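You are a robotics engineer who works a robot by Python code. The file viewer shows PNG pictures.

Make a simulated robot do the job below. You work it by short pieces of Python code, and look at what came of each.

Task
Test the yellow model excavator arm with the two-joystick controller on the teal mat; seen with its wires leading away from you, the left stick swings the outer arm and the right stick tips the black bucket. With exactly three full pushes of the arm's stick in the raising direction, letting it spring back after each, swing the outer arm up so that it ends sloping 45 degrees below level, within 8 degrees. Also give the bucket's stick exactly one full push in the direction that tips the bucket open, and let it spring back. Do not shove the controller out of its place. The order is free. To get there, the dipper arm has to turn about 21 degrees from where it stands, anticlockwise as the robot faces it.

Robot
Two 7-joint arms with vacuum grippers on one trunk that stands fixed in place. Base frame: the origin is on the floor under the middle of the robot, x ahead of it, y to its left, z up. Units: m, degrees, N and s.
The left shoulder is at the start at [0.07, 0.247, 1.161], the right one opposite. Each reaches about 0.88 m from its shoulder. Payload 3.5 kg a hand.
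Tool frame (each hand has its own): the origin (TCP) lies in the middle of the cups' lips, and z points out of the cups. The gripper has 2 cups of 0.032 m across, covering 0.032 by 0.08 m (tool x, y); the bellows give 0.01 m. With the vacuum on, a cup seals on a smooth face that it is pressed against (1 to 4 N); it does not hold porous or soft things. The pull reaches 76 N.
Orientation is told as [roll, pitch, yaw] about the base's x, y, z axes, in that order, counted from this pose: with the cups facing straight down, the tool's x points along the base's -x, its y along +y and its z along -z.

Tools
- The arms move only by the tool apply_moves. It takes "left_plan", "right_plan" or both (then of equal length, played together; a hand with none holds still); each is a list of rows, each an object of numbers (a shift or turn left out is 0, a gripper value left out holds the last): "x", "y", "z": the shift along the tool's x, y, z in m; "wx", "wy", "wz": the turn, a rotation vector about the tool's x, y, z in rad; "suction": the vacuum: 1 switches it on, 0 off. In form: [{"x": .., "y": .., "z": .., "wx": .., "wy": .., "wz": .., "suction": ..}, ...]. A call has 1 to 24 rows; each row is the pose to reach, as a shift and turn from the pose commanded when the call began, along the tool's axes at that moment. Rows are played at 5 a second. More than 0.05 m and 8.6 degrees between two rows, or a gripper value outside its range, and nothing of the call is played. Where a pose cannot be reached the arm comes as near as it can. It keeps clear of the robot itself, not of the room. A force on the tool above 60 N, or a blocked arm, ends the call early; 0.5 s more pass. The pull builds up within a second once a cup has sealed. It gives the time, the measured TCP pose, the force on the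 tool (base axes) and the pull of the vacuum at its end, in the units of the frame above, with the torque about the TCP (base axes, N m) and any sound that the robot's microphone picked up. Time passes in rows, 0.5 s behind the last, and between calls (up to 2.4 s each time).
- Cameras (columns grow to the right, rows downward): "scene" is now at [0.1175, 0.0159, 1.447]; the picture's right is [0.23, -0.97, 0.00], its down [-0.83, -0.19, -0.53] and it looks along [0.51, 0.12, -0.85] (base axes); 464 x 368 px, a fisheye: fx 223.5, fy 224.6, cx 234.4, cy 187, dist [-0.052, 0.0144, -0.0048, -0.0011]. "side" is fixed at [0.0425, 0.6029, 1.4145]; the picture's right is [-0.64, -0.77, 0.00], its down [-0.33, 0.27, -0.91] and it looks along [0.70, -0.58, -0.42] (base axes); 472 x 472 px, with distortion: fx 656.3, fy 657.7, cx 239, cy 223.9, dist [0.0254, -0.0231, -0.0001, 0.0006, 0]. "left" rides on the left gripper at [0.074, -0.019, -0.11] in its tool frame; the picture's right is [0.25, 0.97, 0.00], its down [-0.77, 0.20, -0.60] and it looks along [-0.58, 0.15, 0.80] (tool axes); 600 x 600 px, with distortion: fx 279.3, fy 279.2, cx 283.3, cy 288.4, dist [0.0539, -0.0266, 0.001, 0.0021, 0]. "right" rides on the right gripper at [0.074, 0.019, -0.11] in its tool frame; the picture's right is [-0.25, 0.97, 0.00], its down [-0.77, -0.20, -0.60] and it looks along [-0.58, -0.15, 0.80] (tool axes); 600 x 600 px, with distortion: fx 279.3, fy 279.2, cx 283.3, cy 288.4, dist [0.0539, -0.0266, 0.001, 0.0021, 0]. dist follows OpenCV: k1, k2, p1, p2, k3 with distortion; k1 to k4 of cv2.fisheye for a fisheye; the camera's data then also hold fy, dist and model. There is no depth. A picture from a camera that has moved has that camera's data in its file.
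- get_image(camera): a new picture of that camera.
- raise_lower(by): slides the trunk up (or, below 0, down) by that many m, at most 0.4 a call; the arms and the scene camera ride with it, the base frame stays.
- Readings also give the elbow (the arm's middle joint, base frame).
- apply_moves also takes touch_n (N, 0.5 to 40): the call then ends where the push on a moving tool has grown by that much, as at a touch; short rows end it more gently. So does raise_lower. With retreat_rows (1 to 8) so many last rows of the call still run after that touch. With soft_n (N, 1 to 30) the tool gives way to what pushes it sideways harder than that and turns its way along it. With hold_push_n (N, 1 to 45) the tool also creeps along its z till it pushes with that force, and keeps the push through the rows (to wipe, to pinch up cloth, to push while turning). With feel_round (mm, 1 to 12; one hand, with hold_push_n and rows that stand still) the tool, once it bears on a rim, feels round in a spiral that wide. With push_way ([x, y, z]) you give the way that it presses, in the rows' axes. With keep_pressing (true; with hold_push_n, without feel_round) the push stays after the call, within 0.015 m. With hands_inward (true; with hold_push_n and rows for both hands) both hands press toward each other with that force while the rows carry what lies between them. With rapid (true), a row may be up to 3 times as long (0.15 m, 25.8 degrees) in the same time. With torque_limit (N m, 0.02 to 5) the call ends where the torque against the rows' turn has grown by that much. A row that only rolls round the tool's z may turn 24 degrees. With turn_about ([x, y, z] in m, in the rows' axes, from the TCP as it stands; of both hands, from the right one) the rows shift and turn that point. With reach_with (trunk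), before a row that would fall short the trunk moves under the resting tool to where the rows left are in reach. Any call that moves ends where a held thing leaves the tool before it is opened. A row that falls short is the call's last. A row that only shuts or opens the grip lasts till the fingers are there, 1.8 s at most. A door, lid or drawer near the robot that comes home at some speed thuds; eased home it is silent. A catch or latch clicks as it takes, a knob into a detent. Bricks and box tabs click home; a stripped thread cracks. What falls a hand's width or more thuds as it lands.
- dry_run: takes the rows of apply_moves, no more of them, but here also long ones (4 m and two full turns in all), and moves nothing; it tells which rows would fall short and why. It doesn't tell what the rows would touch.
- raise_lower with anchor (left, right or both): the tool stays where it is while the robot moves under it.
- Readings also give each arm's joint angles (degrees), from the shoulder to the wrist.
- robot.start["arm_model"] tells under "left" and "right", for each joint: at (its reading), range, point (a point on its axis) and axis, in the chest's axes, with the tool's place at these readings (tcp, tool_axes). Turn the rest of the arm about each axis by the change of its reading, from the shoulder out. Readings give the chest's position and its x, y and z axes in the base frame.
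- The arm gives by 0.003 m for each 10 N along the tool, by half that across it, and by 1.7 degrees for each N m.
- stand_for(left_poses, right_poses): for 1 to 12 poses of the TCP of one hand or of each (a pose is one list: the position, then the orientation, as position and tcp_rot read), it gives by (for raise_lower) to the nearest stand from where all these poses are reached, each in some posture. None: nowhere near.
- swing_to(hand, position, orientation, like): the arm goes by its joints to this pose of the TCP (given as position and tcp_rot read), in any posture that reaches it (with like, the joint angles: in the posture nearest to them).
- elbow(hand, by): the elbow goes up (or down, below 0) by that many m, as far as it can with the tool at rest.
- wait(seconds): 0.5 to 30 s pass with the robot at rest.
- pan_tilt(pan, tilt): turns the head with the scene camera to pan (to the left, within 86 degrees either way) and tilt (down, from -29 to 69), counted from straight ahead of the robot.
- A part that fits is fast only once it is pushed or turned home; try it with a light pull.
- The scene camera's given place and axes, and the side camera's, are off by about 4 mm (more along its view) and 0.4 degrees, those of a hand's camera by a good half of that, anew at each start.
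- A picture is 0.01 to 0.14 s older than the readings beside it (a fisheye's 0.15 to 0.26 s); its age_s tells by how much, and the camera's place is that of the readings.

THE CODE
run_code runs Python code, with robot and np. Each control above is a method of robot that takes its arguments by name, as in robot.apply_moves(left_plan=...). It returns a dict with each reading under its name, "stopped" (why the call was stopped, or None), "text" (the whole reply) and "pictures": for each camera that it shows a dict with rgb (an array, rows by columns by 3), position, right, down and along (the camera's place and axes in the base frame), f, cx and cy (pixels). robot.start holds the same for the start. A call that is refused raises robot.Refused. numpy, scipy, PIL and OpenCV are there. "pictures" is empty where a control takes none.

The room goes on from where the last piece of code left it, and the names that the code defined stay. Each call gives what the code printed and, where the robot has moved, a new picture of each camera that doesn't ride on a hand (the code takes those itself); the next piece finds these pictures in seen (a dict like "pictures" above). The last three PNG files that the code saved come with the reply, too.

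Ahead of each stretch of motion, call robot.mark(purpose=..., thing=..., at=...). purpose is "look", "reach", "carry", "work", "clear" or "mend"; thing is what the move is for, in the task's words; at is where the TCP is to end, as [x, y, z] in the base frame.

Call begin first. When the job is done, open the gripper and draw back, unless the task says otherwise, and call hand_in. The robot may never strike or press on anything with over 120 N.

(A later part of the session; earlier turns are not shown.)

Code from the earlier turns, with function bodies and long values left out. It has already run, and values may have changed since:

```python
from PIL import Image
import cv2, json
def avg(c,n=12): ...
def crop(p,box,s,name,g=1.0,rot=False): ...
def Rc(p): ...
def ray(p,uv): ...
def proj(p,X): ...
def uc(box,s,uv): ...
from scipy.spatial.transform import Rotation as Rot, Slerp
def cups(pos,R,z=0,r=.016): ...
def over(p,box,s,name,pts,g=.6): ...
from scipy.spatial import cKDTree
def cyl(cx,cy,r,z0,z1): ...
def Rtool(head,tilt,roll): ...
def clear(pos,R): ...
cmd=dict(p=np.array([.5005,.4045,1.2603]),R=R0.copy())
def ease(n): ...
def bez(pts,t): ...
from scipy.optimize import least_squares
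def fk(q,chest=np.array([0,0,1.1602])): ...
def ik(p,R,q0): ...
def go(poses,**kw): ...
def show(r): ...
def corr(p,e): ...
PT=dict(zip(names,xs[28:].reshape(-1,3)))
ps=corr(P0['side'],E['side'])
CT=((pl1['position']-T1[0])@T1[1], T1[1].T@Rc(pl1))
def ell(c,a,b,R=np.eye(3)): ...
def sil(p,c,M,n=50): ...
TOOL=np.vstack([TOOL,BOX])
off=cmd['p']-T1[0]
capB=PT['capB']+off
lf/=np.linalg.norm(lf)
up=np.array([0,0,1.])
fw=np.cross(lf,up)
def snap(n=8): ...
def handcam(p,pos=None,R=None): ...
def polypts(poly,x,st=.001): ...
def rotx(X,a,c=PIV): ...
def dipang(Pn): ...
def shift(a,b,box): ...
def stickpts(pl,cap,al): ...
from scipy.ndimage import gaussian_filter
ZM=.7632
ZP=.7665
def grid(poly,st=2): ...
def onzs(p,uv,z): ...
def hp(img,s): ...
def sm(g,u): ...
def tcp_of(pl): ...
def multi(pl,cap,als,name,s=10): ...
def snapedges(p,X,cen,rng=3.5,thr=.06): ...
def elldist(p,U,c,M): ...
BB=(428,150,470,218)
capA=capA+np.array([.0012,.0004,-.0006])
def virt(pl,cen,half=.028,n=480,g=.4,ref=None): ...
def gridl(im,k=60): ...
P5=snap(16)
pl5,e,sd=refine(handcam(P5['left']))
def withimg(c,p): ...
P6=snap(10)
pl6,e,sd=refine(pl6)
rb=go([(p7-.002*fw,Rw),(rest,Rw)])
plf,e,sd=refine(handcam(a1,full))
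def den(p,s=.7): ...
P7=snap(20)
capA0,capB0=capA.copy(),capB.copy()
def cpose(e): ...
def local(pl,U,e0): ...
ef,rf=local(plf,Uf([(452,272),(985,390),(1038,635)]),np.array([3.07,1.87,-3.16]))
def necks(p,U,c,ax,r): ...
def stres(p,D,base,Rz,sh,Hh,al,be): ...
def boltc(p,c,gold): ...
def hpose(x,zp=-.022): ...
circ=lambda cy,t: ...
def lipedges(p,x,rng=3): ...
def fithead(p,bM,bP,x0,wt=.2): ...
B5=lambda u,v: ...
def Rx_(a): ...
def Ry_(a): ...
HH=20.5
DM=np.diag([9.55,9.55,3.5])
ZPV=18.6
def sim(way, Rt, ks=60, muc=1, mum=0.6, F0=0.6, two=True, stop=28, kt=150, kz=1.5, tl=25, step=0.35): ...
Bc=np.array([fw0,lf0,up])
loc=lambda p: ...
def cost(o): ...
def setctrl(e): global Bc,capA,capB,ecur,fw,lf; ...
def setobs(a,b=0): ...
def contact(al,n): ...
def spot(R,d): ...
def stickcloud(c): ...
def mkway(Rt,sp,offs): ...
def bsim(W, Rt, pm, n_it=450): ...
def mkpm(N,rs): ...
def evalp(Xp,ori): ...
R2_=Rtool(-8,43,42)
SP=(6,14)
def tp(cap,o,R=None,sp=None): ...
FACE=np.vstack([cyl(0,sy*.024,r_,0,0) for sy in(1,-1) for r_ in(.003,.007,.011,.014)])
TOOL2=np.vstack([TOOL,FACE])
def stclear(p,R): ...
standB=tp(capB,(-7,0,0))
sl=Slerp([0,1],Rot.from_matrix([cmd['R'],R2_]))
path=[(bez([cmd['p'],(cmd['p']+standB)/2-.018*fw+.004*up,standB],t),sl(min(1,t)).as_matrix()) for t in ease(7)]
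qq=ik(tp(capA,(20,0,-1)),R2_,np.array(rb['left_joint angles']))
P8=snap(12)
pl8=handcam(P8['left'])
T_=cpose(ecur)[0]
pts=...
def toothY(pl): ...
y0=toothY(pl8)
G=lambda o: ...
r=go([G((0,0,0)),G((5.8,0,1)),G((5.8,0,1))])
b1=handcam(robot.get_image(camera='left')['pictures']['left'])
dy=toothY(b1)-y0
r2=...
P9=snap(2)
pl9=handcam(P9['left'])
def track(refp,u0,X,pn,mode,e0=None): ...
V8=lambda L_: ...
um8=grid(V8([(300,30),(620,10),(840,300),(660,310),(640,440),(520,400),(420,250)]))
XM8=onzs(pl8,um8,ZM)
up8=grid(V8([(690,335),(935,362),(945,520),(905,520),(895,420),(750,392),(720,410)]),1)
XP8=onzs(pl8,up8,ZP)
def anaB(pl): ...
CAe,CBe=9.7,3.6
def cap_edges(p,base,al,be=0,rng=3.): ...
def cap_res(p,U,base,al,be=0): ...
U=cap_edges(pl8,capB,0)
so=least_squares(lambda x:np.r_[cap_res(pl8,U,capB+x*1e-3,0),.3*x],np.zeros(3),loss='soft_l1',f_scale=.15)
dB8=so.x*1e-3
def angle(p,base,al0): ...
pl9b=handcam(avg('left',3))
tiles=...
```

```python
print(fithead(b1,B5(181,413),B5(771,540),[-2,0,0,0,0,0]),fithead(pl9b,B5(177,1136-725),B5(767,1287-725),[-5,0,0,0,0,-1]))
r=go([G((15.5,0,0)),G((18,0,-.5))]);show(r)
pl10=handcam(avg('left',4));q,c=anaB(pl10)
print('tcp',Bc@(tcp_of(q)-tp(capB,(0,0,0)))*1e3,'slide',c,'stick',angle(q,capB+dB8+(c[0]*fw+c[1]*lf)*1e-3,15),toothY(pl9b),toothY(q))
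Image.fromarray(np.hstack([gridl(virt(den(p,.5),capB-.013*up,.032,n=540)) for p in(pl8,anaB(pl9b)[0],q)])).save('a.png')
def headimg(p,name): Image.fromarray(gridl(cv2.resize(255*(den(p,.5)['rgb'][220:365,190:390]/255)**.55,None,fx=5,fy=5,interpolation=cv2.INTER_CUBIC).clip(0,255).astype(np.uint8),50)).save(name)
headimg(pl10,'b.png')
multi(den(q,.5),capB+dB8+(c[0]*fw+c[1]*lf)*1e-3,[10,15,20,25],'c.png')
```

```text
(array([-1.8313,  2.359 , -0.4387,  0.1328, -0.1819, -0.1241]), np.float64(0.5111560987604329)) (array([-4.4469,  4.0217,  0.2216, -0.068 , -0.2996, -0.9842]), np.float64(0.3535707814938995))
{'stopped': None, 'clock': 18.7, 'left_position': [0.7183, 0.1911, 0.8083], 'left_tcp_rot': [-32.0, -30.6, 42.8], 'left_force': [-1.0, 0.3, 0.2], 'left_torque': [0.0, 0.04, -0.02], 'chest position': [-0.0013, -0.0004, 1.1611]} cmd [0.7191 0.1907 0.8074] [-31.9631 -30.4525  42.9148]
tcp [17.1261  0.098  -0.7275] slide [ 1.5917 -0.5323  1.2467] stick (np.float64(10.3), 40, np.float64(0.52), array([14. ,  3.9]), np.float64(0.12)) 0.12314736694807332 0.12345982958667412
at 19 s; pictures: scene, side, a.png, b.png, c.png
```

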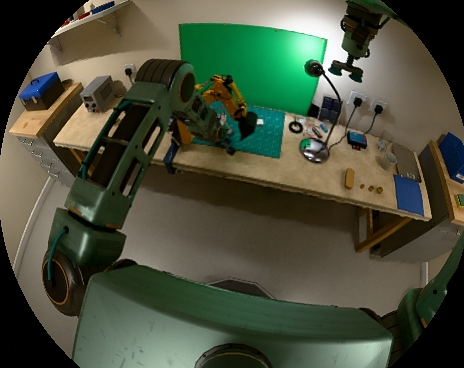

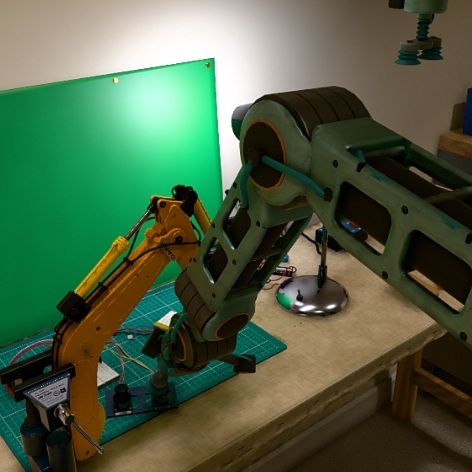

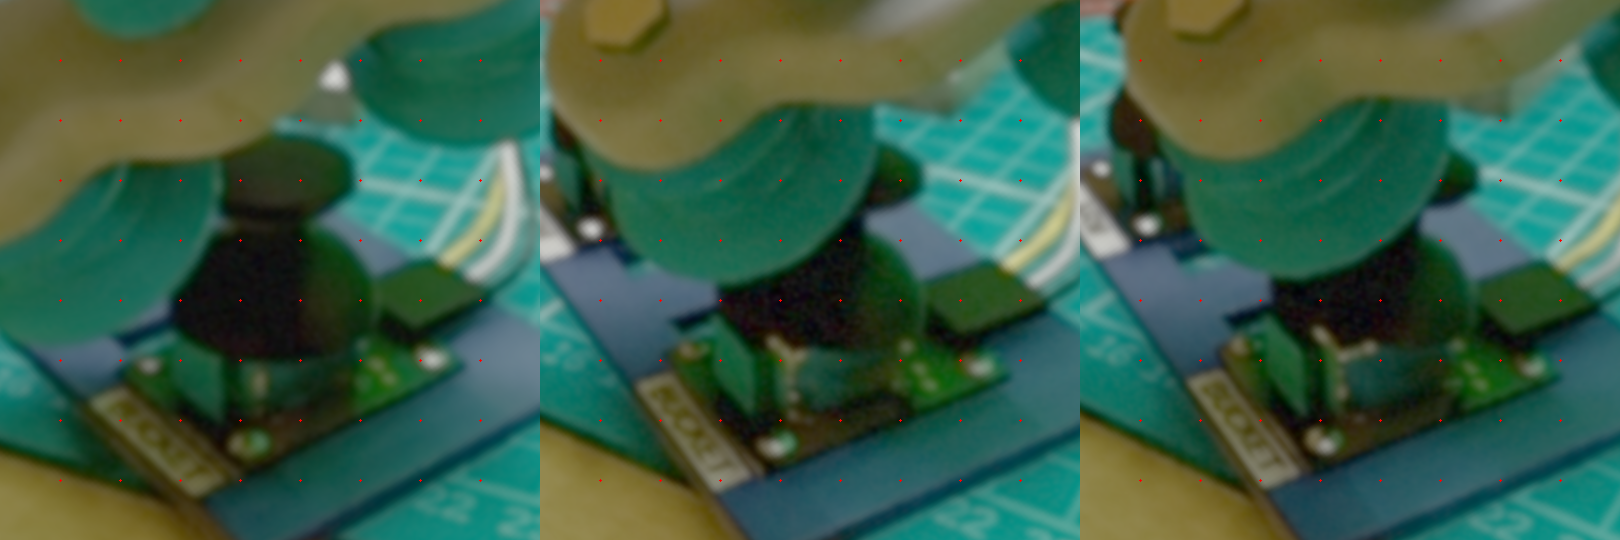

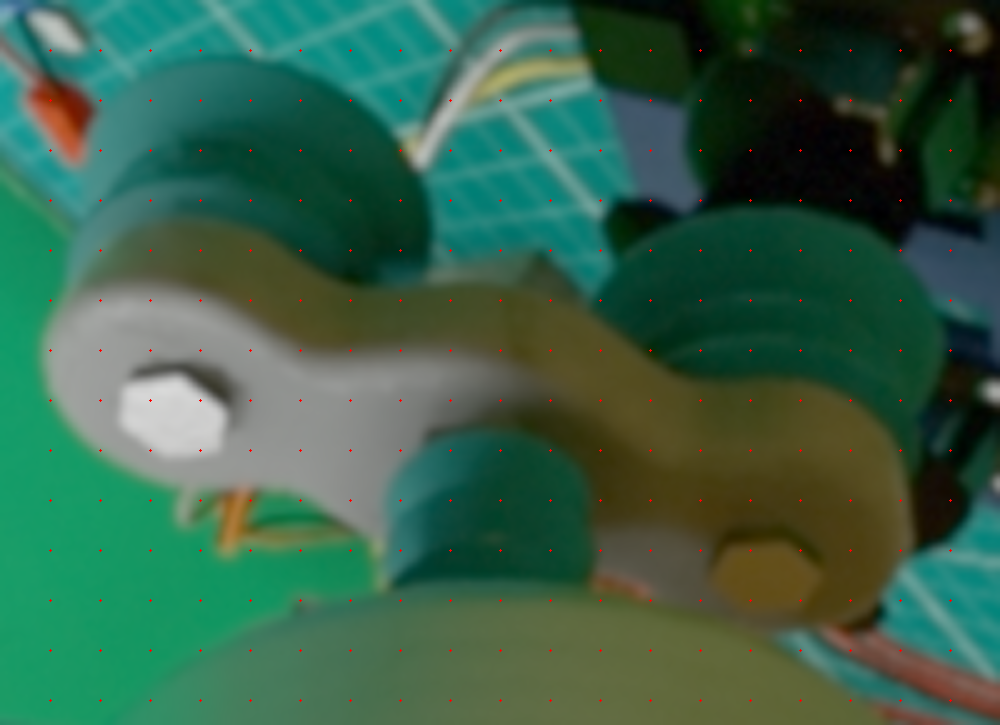

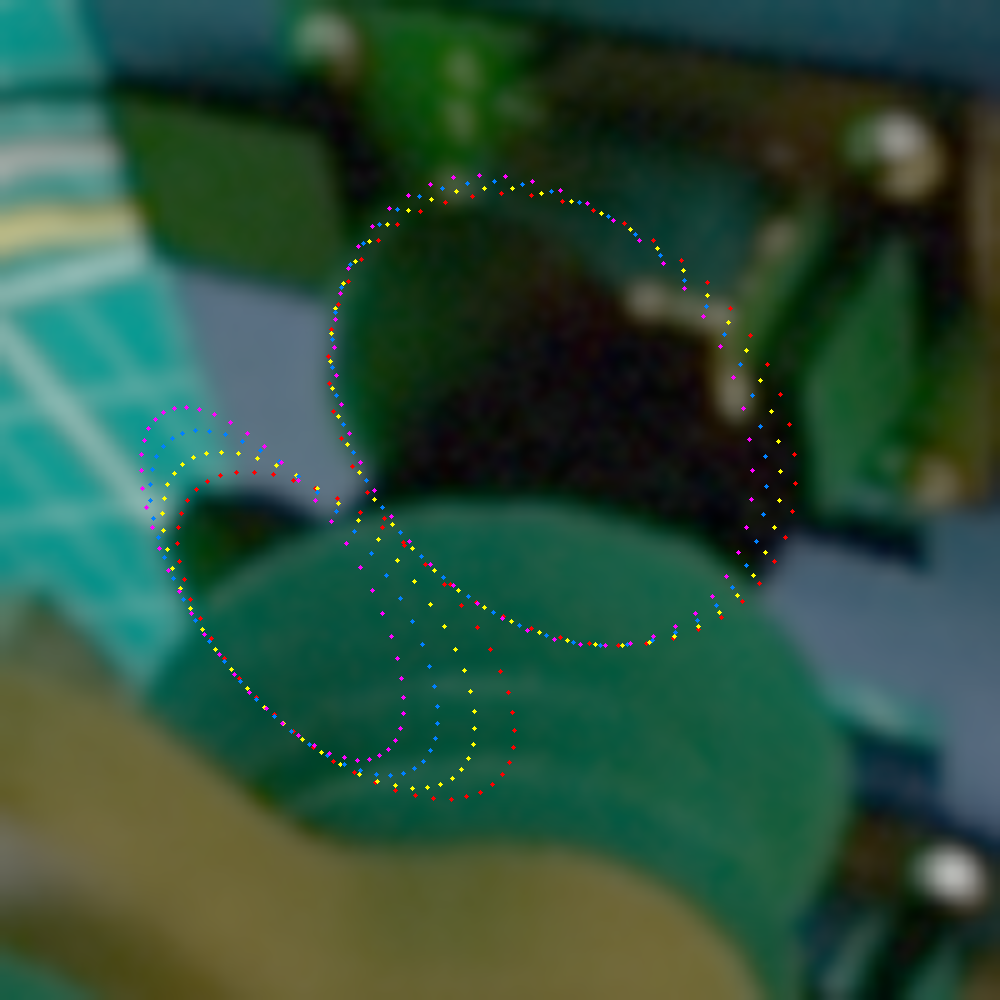

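```python
P10=snap(24);pl10=handcam(P10['left']);q10,c10=anaB(pl10);q9,c9=anaB(pl9b);print(c10,toothY(q10),toothY(q9))
print(fithead(pl10,B5(173,415),B5(766,575),[-6,4,0,0,0,-1.5]))
Image.fromarray(np.vstack([np.hstack([gridl(virt(withimg(ps,p['side']),(capA+capB)/2-off-.022*up,.062,540))[110:430] for p in(P8,P9,P10)])])).save('b.png')
def bx(p): 
    c=proj(p,capB-.018*up)[0].astype(int);return (c[0]-62,c[1]-65,c[0]+68,c[1]+65)
BX8,BX10=bx(pl8),bx(q10);print(BX8,BX10)
crop(pl8,BX8,8,'a.png',.4);crop(q10,BX10,8,'c.png',.4)
for n,b in dict(armend=(103,388,135,422),armcap=(113,382,131,396),right=(160,398,184,414)).items(): print(n,[shift(P8['side'],p['side'],b) for p in(P9,P10)])
```

```text
[ 1.5897 -0.5325  1.2542] 0.12345952293755891 0.12383192574523195
(array([-5.5505,  5.8714, -0.1936, -0.1618, -0.4359, -1.7805]), np.float64(0.6226329907373587))
(np.int64(253), np.int64(175), np.int64(383), np.int64(305)) (np.int64(294), np.int64(187), np.int64(424), np.int64(317))
armend [(array([ 0.03, -0.09]), 0.991), (array([ 0.33, -0.29]), 0.972)]
armcap [(array([ 0.02, -0.02]), 0.998), (array([ 0.22, -0.13]), 0.987)]
right [(array([ 0.09, -0.03]), 0.904), (array([ 0.52, -0.61]), 0.887)]
at 19 s; pictures: b.png, a.png, c.png
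```

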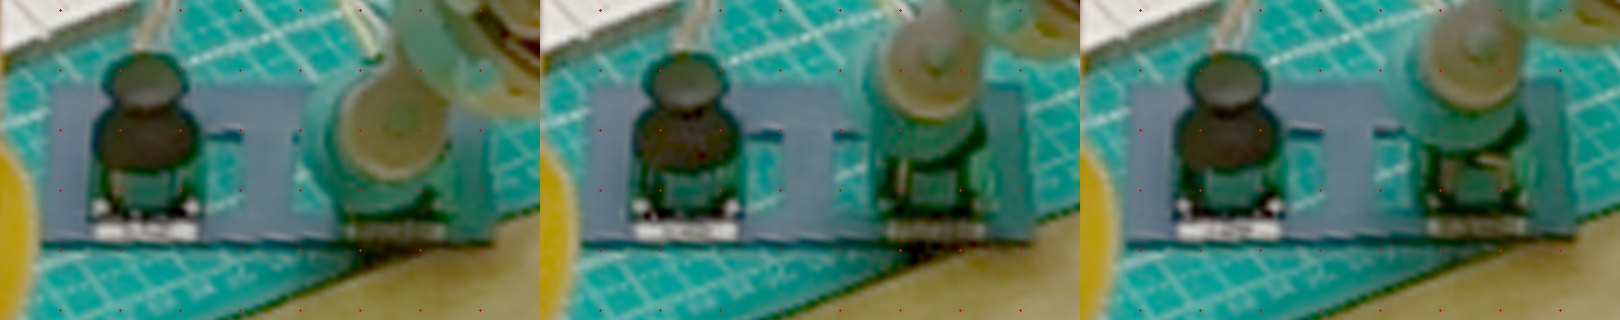

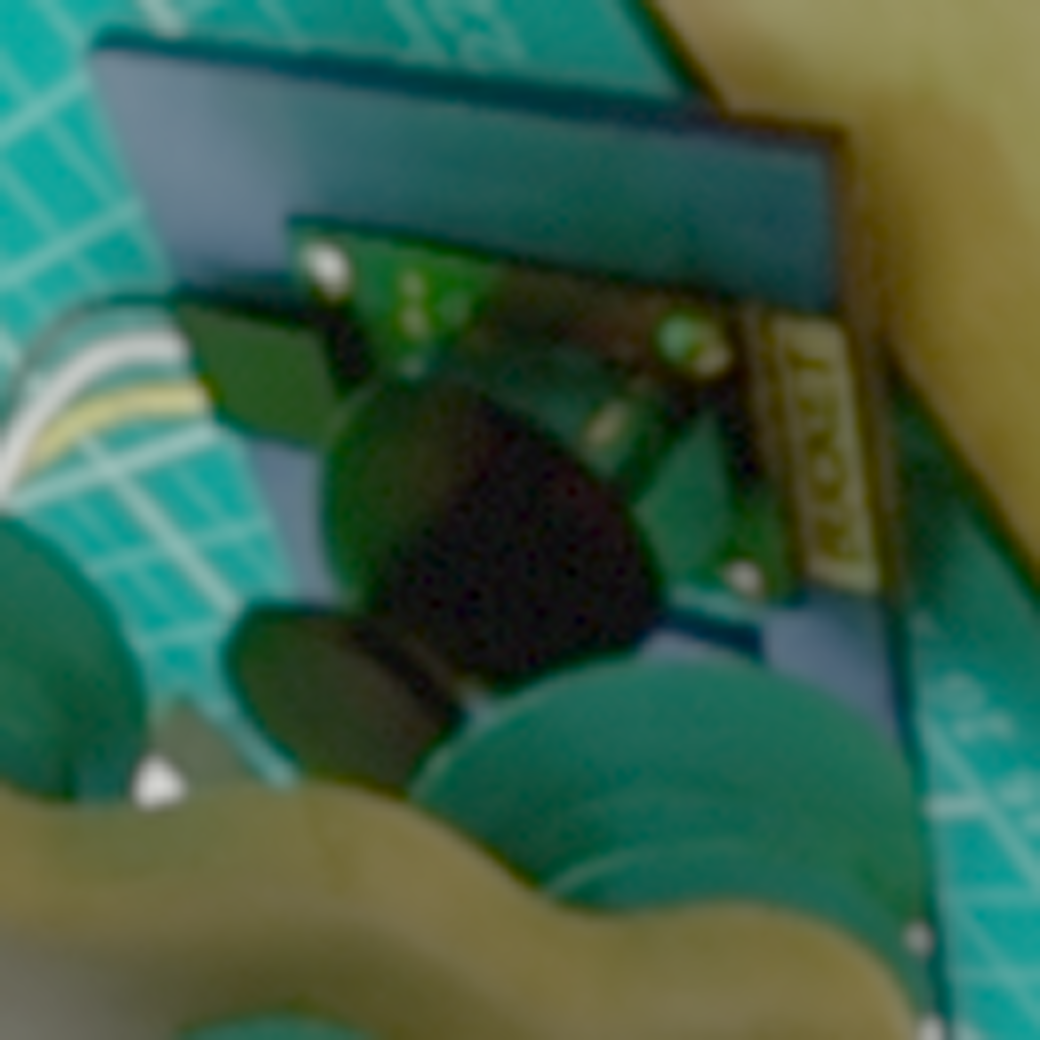

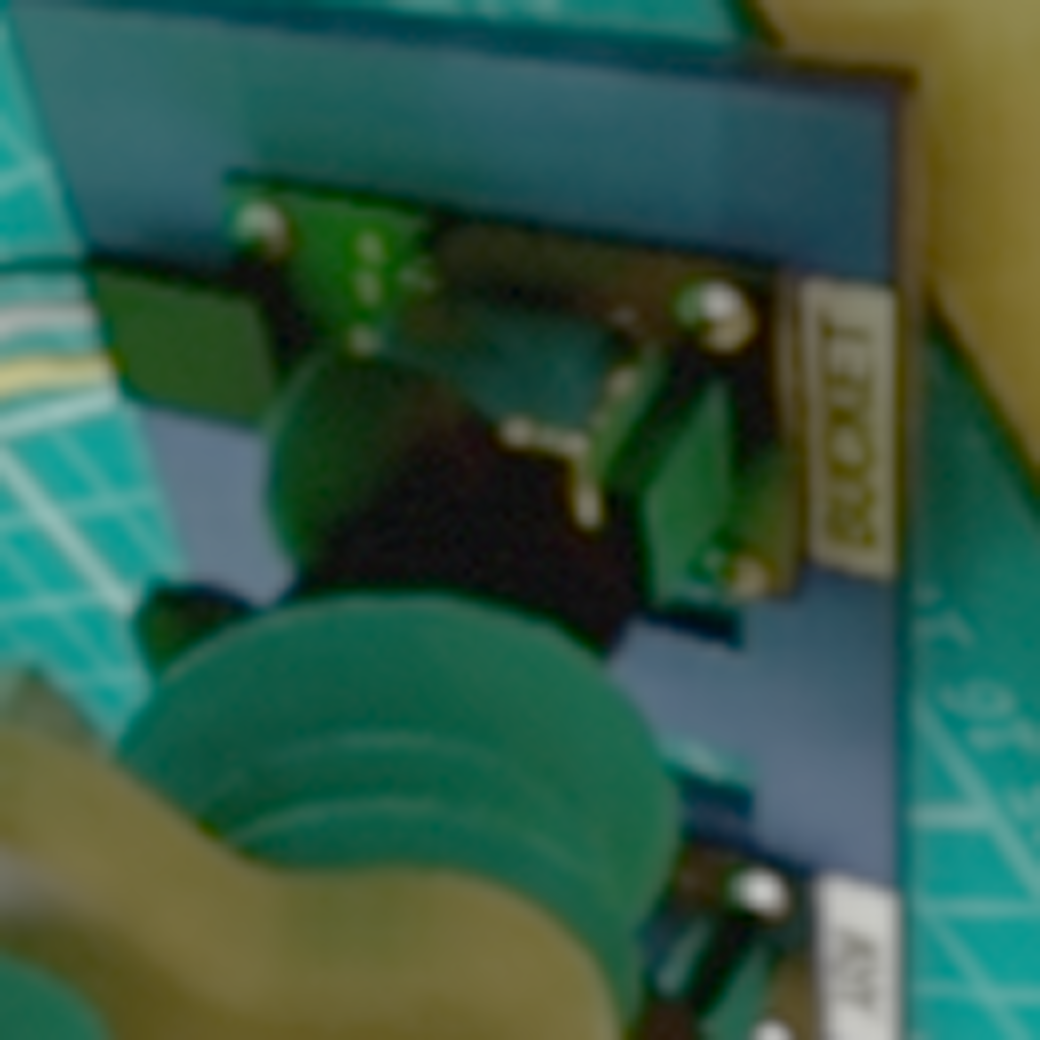

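```python
q9=dict(q9);q9['rgb']=(pl9b['rgb']*3+pl9['rgb']*2)/5
qb1,cb1=anaB(b1)
def cenB(c): return capB+(c[0]*fw+c[1]*lf)*1e-3-.012*up
T=[gridl(virt(den(p,.45),cenB(c),.022,n=660,g=.38)) for p,c in((pl8,np.zeros(3)),(qb1,cb1),(q9,c9),(q10,c10))]
Image.fromarray(np.vstack([np.hstack(T[:2]),np.hstack(T[2:])])).save('a.png')
Image.fromarray(np.hstack([cv2.resize((255*(p['rgb'][170:290,:100]/255)**.5).astype(np.uint8),None,fx=4,fy=4,interpolation=cv2.INTER_CUBIC) for p in(pl8,b1,q9,q10)])).save('b.png')
Image.fromarray(np.vstack([np.hstack([gridl(cv2.resize((255*(p[c]['rgb'][y:y+70,x:x+70]/255)**.5).astype(np.uint8),None,fx=7,fy=7,interpolation=cv2.INTER_CUBIC),49) for p in(P8,P9,P10)]) for c,x,y in(('right',420,145),('scene',205,80))])).save('c.png')
```

```text
at 19 s; pictures: a.png, b.png, c.png
```

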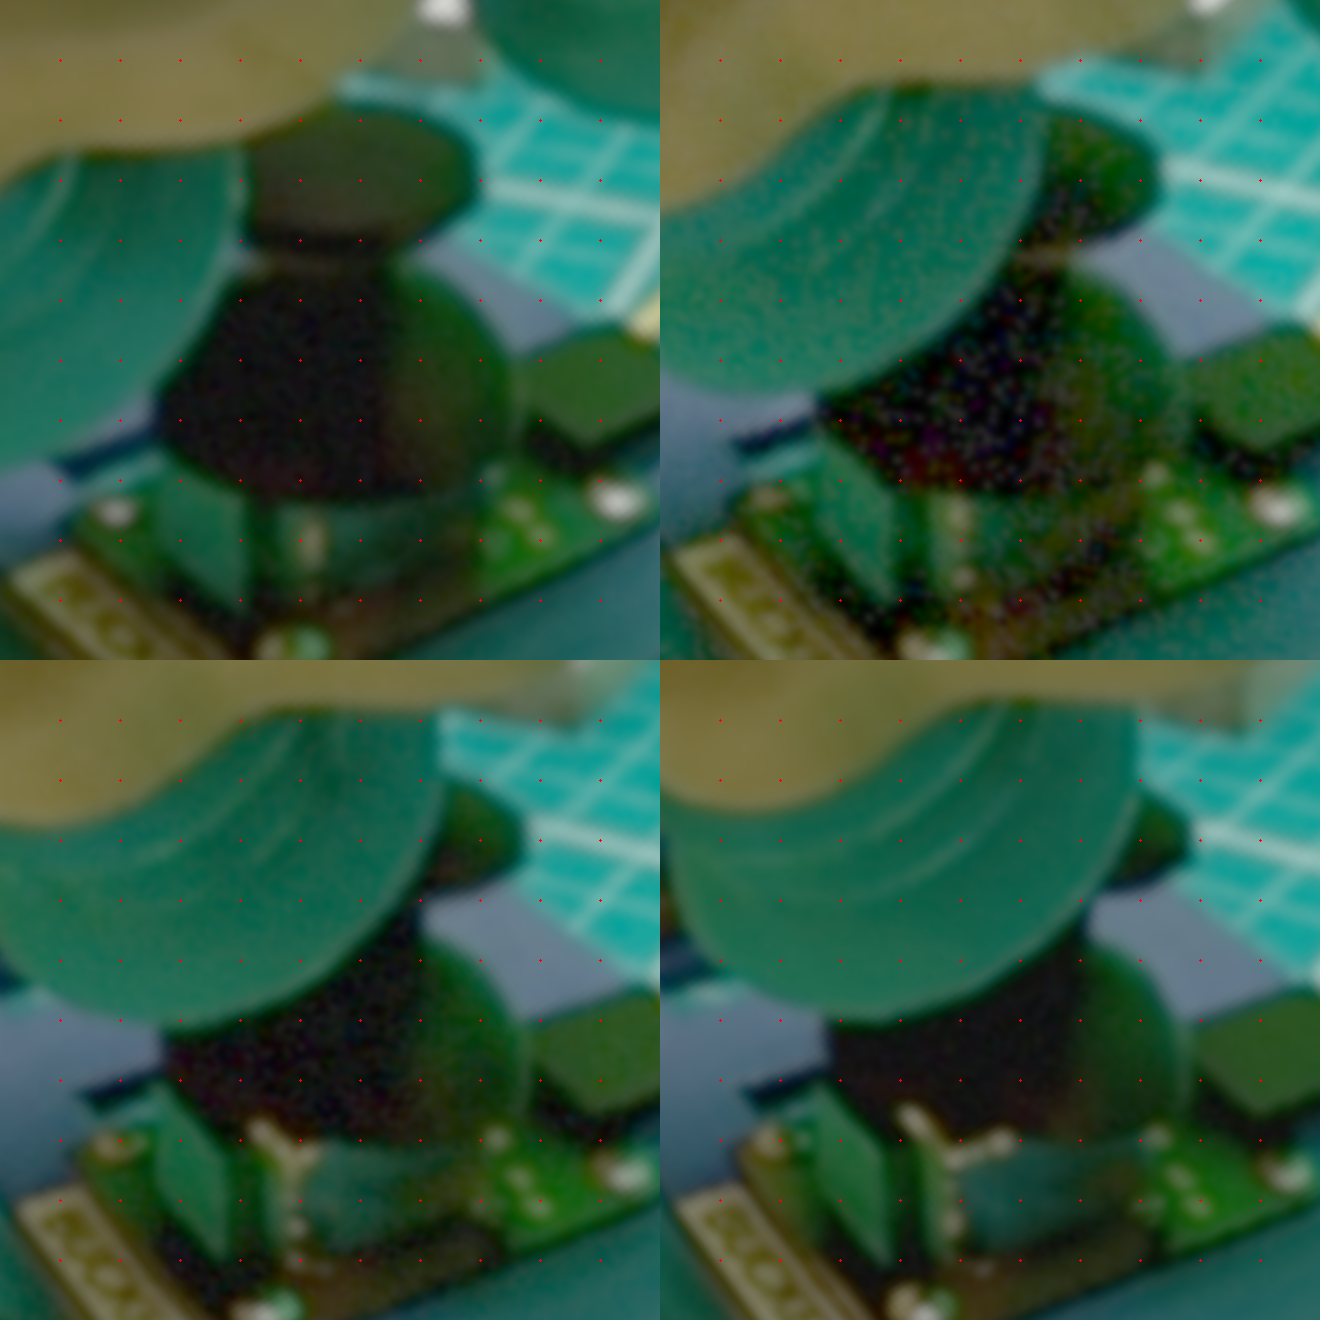

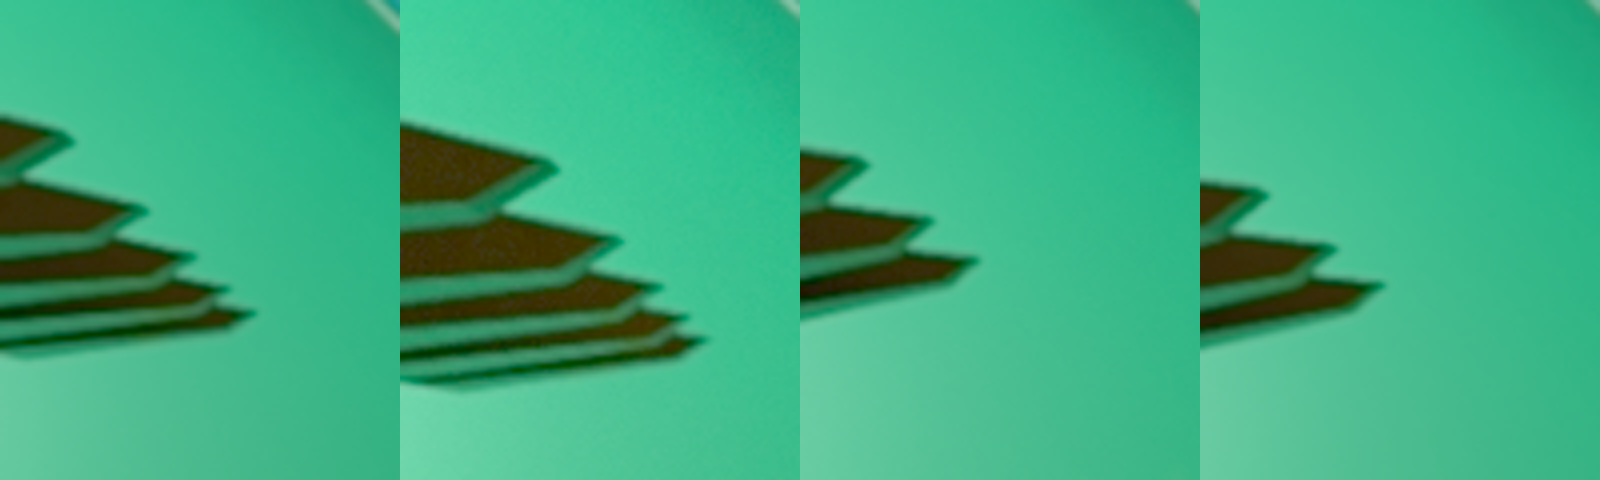

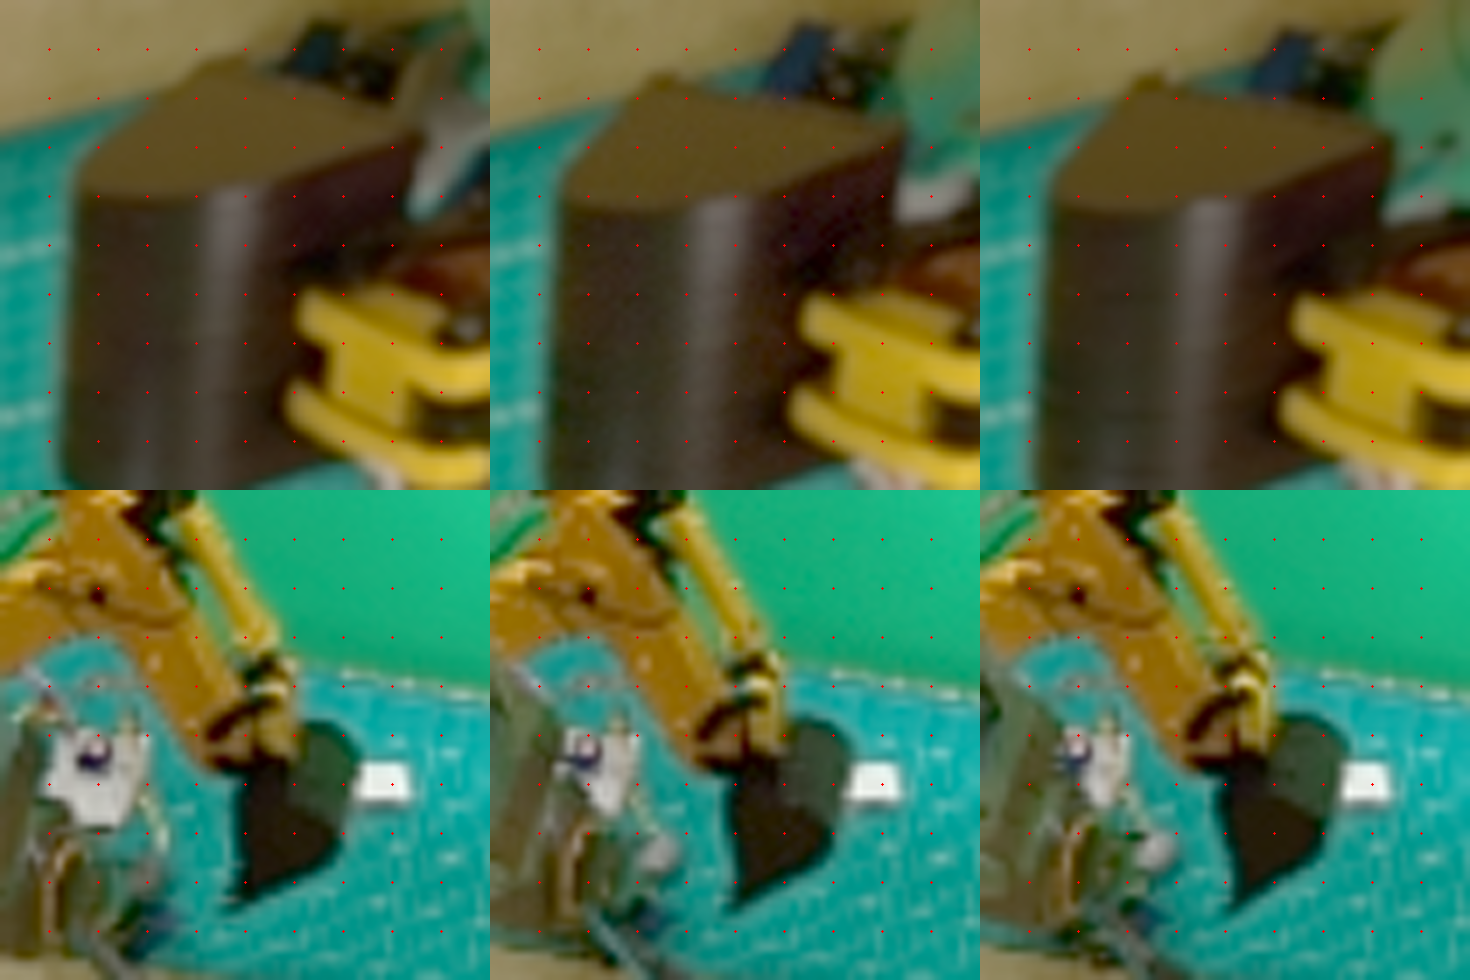

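```python
ref=np.array([0.2085,0.1119,-0.0044,0.184,-0.0122,0.2014])
HS=dict(P6=[-4.0819,2.5568,-0.6563,-0.0514,-0.2745,0.0685],Pf=[-10.0931,2.4028,-0.6957,-0.0441,-0.6339,-0.2077],b1=[-1.8313,2.359,-0.4387,0.1328,-0.1819,-0.1241],P9=[-4.4469,4.0217,0.2216,-0.068,-0.2996,-0.9842],P10=[-5.5505,5.8714,-0.1936,-0.1618,-0.4359,-1.7805])
h8=fithead(pl8,uc((0,50),2.6,(591,657)),uc((0,50),2.6,(895,716)),np.zeros(6));print(h8)
bB=lambda c:capB+dB8+(c[0]*fw+c[1]*lf)*1e-3
for n,p,base,al,be in(('P6',pl6,capA0,6.5,1),('Pf',plf,cpose(ef)[0](capA0),12,0),('b1',qb1,bB(cb1),5.1,.5),('P9',q9,bB(c9),11.9,2.5),('P10',q10,bB(c10),14,3.9)):
    h=np.array(HS[n])-ref;Rt=Rc(p)@CT[1].T;t=tcp_of(p);Rh=Rt@Rot.from_rotvec(np.radians(h[:3])).as_matrix();o=t+Rt@hpose(h)(np.zeros(3))[0]
    Rs=Rot.from_rotvec(lf*np.radians(al)-fw*np.radians(be)).as_matrix();pv=base-HH*1e-3*up;M_=Rs@DM*1e-3;w=-M_.T@Rh[:,2];c=pv+Rs@up*HH*1e-3+M_@w/np.linalg.norm(w)
    cl_=(c-o)@Rh*1e3;Md=Rs@np.diag([.0122,.0122,.0063]);w=-Md.T@Rh[:,2];dm=(pv+Rs@up*.0054+Md@w/np.linalg.norm(w)-o)@Rh*1e3
    print(n,'contact in head',cl_.round(1),'dome',dm.round(1),'slide',h[5].round(2))
    for kz in(.8,1.5,3):
        b=Rh@(cl_+[0,0,ZPV]);A=np.array([np.cross(Rt[:,0],b),np.cross(Rh[:,1],b),Rt[:,2]]);Fv=-np.linalg.solve(A,[150*np.radians(h[0]),150*np.radians(h[1]),kz*h[5]]);Tq=np.cross((c-pv)*1e3,Fv)
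        print('     kz',kz,'F',(Bc@Fv).round(2),'torque fwd,left',round(Tq@lf,1),round(-Tq@fw,1))
print(shift(P9['right'],P10['right'],(425,165,462,215)),shift(P8['right'],P9['right'],(425,165,462,215)))
```

```text
(array([ 0.187 ,  2.3978, -1.1478, -0.168 , -0.0298,  0.5381]), np.float64(0.8920547592322982))
P6 contact in head [ 9.6 30.8 -0.6] dome [20.7 37.4  5.1] slide -0.13
     kz 0.8 F [ 0.48 -0.1   0.38] torque fwd,left 12.9 -0.9
     kz 1.5 F [0.41 0.02 0.2 ] torque fwd,left 10.4 1.1
     kz 3 F [ 0.28  0.28 -0.18] torque fwd,left 5.0 5.5
Pf contact in head [10.4 31.8  0.7] dome [21.6 38.8  6. ] slide -0.41
     kz 0.8 F [ 1.05 -0.56  0.5 ] torque fwd,left 25.5 -10.2
     kz 1.5 F [ 0.74 -0.1  -0.16] torque fwd,left 16.0 -3.1
     kz 3 F [ 0.06  0.86 -1.58] torque fwd,left -4.3 12.3
b1 contact in head [ 6.3 16.  -0.6] dome [14.1 23.6  7.6] slide -0.33
     kz 0.8 F [ 0.27  0.22 -0.05] torque fwd,left 5.8 4.7
     kz 1.5 F [ 0.24  0.31 -0.36] torque fwd,left 2.9 5.9
     kz 3 F [ 0.16  0.51 -1.04] torque fwd,left -3.3 8.6
P9 contact in head [ 6.6 17.7 -1.5] dome [15.  25.7  5.8] slide -1.19
     kz 0.8 F [ 0.38  0.56 -0.79] torque fwd,left 5.5 11.3
     kz 1.5 F [ 0.04  0.97 -2.09] torque fwd,left -7.3 18.1
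     kz 3 F [-0.67  1.85 -4.87] torque fwd,left -34.7 32.5
P10 contact in head [ 5.9 19.4 -2.7] dome [14.4 27.4  4.6] slide -1.98
     kz 0.8 F [ 0.09  1.21 -1.71] torque fwd,left -3.3 25.5
     kz 1.5 F [-0.81  2.06 -4.12] torque fwd,left -31.4 41.6
     kz 3 F [-2.72  3.89 -9.29] torque fwd,left -91.8 76.1
(array([0.03, 0.06]), 0.998) (array([-0.77,  1.12]), 0.983)
at 19 s; pictures: none, as the robot has not moved
```

```python
print('P5->P6 final',shift(P5['right'],P6['right'],BB),'bg',shift(P5['right'],P6['right'],(380,225,430,265)),shift(P5['right'],P6['right'],(335,175,400,215)))
print('P6->P7',shift(P6['right'],P7['right'],BB))
Xt=polypts([(.150,.845),(.150,.875),(.108,.875),(.108,.845)],.705,.0004)
def toothimg(p,x=.705):
    ys=np.arange(.145,.10,-.0001);zs=np.arange(.875,.845,-.0001);Y,Z=np.meshgrid(ys,zs);u=proj(p,np.stack([np.full(Y.size,x),Y.ravel(),Z.ravel()],1)).reshape(*Y.shape,2).astype(np.float32)
    return cv2.remap(gaussian_filter(p['rgb'][...,1].astype(np.float32),.5),u[...,0],u[...,1],cv2.INTER_CUBIC),ys,zs
for n,p in(('P8',pl8),('b1',qb1),('P9',anaB(pl9)[0]),('P9b',anaB(pl9b)[0]),('P10',q10)):
    g,ys,zs=toothimg(p);bg=np.median(g[:,:50]);v,u=np.nonzero((g<bg*.6));print(n,ys[u.min()].round(4),zs[v[u==u.min()]].mean().round(4))
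# 2-D shifts in the module-centred views
def vv(p,c): return dict(rgb=virt(den(p,.6),cenB(c),.022,n=220,g=.5))
v8,v9,v10=vv(pl8,np.zeros(3)),vv(q9,c9),vv(q10,c10)
for n,b in dict(captip=(163,48,184,78),dome=(148,88,185,112),conn=(180,105,218,160),pot=(42,138,80,205),pcb=(155,150,219,200)).items():
    try: print(n,shift(v9,v10,b)[0]*.2)
    except Exception as ex: print(n,'-')
```

```text
P5->P6 final (array([-0.61,  0.44]), 0.997) bg (array([-0.06,  0.08]), 0.999) (array([-0.03,  0.18]), 0.999)
P6->P7 (array([-4.54,  2.42]), 0.965)
P8 0.1356 0.8591
b1 0.1352 0.8591
P9 0.1267 0.875
P9b 0.1267 0.875
P10 0.1264 0.875
captip [0.296 0.006]
dome [0.1  0.11]
conn [ 0.088 -0.012]
pot [ 0.038 -0.082]
pcb [0.176 0.044]
at 19 s; pictures: none, as the robot has not moved
```

```python
sp2=np.random.RandomState(0).randn(40000,3);sp2/=np.linalg.norm(sp2,axis=1)[:,None]
ST=(('P5',pl5,capA0,1.2,1),('P6',pl6,capA0,6.5,1),('Pf',plf,cpose(ef)[0](capA0),12,0),('b1',qb1,bB(cb1),5.1,.5),('P9',q9,bB(c9),11.9,2.5),('P10',q10,bB(c10),12.8,3.))
HS['P5']=[-3.6611,1.5369,-0.4227,-0.0363,-0.2305,-0.0346]
for n,p,base,al,be in ST:
    h=np.array(HS[n])-ref;Rt=Rc(p)@CT[1].T;t=tcp_of(p);Rh=Rt@Rot.from_rotvec(np.radians(h[:3])).as_matrix();o=t+Rt@hpose(h)(np.zeros(3))[0]
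    Rs=Rot.from_rotvec(lf*np.radians(al)-fw*np.radians(be)).as_matrix();pv=base-HH*1e-3*up
    Xc=(pv+Rs@up*HH*1e-3+sp2@(Rs@DM).T*1e-3-o)@Rh*1e3;rr=np.hypot(Xc[:,0],Xc[:,1]-24)
    Xd=(pv+Rs@up*.0054+sp2*.0122-o)@Rh*1e3;rd=np.hypot(Xd[:,0],Xd[:,1]-24)
    print(n,[(r_,round(float(Xc[abs(rr-r_)<.3,2].min()),1)) for r_ in(4,6,8,10,12,14,16) if (abs(rr-r_)<.3).any()],'sphere dome',round(Xd[rd<16,2].min(),1))
r=robot.wait(seconds=2.0);show(r)
p_=handcam(avg('left',6));q,c=anaB(p_);print(c,toothY(q),toothY(q10),angle(q,bB(c),13),shift(pl10,p_,(212,290,242,318)))
```

```text
P5 [(4, 5.1), (6, 2.8), (8, 1.0), (10, -0.2), (12, -0.5)] sphere dome 4.6
P6 [(4, 6.0), (6, 3.2), (8, 1.2), (10, -0.2), (12, -0.6), (14, 2.1)] sphere dome 4.4
Pf [(4, 10.1), (6, 6.5), (8, 3.8), (10, 1.9), (12, 0.8), (14, 0.8)] sphere dome 6.2
b1 [(4, 1.3), (6, 0.1), (8, -0.4), (10, -0.6), (12, -0.5), (14, -0.0), (16, 0.7)] sphere dome 5.1
P9 [(4, -0.5), (6, -1.2), (8, -1.5), (10, -1.5), (12, -1.2), (14, -0.6), (16, 0.6)] sphere dome 3.7
P10 [(4, -2.4), (6, -2.8), (8, -2.9), (10, -2.7), (12, -2.2), (14, -1.1), (16, 0.7)] sphere dome 2.5
{'stopped': None, 'clock': 20.7, 'left_position': [0.7182, 0.1912, 0.8083], 'left_tcp_rot': [-32.0, -30.6, 42.8], 'left_force': [-0.3, -0.6, 0.7], 'left_torque': [0.03, 0.03, 0.0], 'chest position': [-0.0012, -0.0004, 1.1611]} cmd [0.7191 0.1907 0.8074] [-31.9631 -30.4525  42.9148]
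[ 1.6347 -0.5159  1.2549] 0.12346245462888335 0.12345952293755891 (np.float64(10.1), 40, np.float64(0.54), array([13.8,  4. ]), np.float64(0.12)) (array([ 0.17, -0.33]), 0.998)
at 21 s; pictures: scene, side
```

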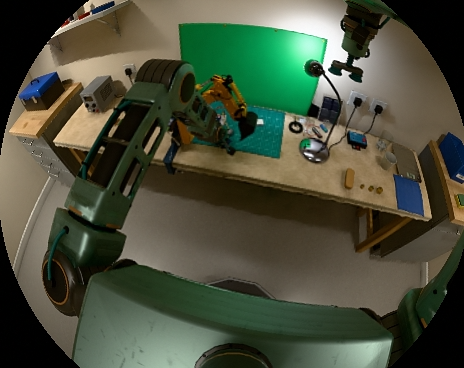

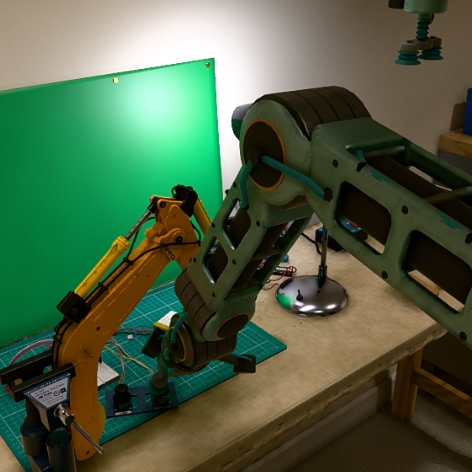

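```python
p10=cmd['p'].copy();zt=R2_[:,2]
tg=p10+.004*zt+.002*fw-.001*lf
robot.mark(purpose='work',thing="the bucket's stick: push it home to its stop",at=[float(v) for v in tg])
r=go([(p10+.0025*zt+.0004*fw-.0006*lf,R2_),(tg,R2_),(tg,R2_)]);show(r)
P11=snap(10);pl11=handcam(P11['left']);q11,c11=anaB(pl11)
print('tcp',Bc@(tcp_of(q11)-tp(capB,(0,0,0)))*1e3,'slide',c11,toothY(q11),shift(P10['right'],P11['right'],(425,165,462,215)))
try: print(angle(q11,bB(c11),14))
except Exception as ex: print(ex)
Image.fromarray(np.hstack([gridl(virt(den(p,.45),cenB(c),.022,n=660,g=.38)) for p,c in((q10,c10),(q11,c11))])).save('a.png')
headimg(pl11,'b.png')
Image.fromarray(np.hstack([gridl(virt(withimg(ps,p['side']),(capA+capB)/2-off-.022*up,.062,720))[140:570] for p in(P10,P11)])).save('c.png')
```

```text
{'stopped': None, 'clock': 21.4, 'left_position': [0.7216, 0.188, 0.8038], 'left_tcp_rot': [-32.0, -30.6, 42.8], 'left_force': [-1.1, 0.8, 0.6], 'left_torque': [-0.02, 0.04, 0.03], 'chest position': [-0.001, -0.0005, 1.1611]} cmd [0.7231 0.1885 0.8045] [-31.9631 -30.4525  42.9148]
tcp [21.6413 -0.2314 -3.933 ] slide [ 1.5803 -0.4861  1.2542] 0.12338429932145292 (array([ 0.15, -0.11]), 0.997)
(np.float64(9.8), 16, np.float64(0.32), array([12.2,  2.5]), np.float64(0.25))
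at 22 s; pictures: scene, side, a.png, b.png, c.png
```

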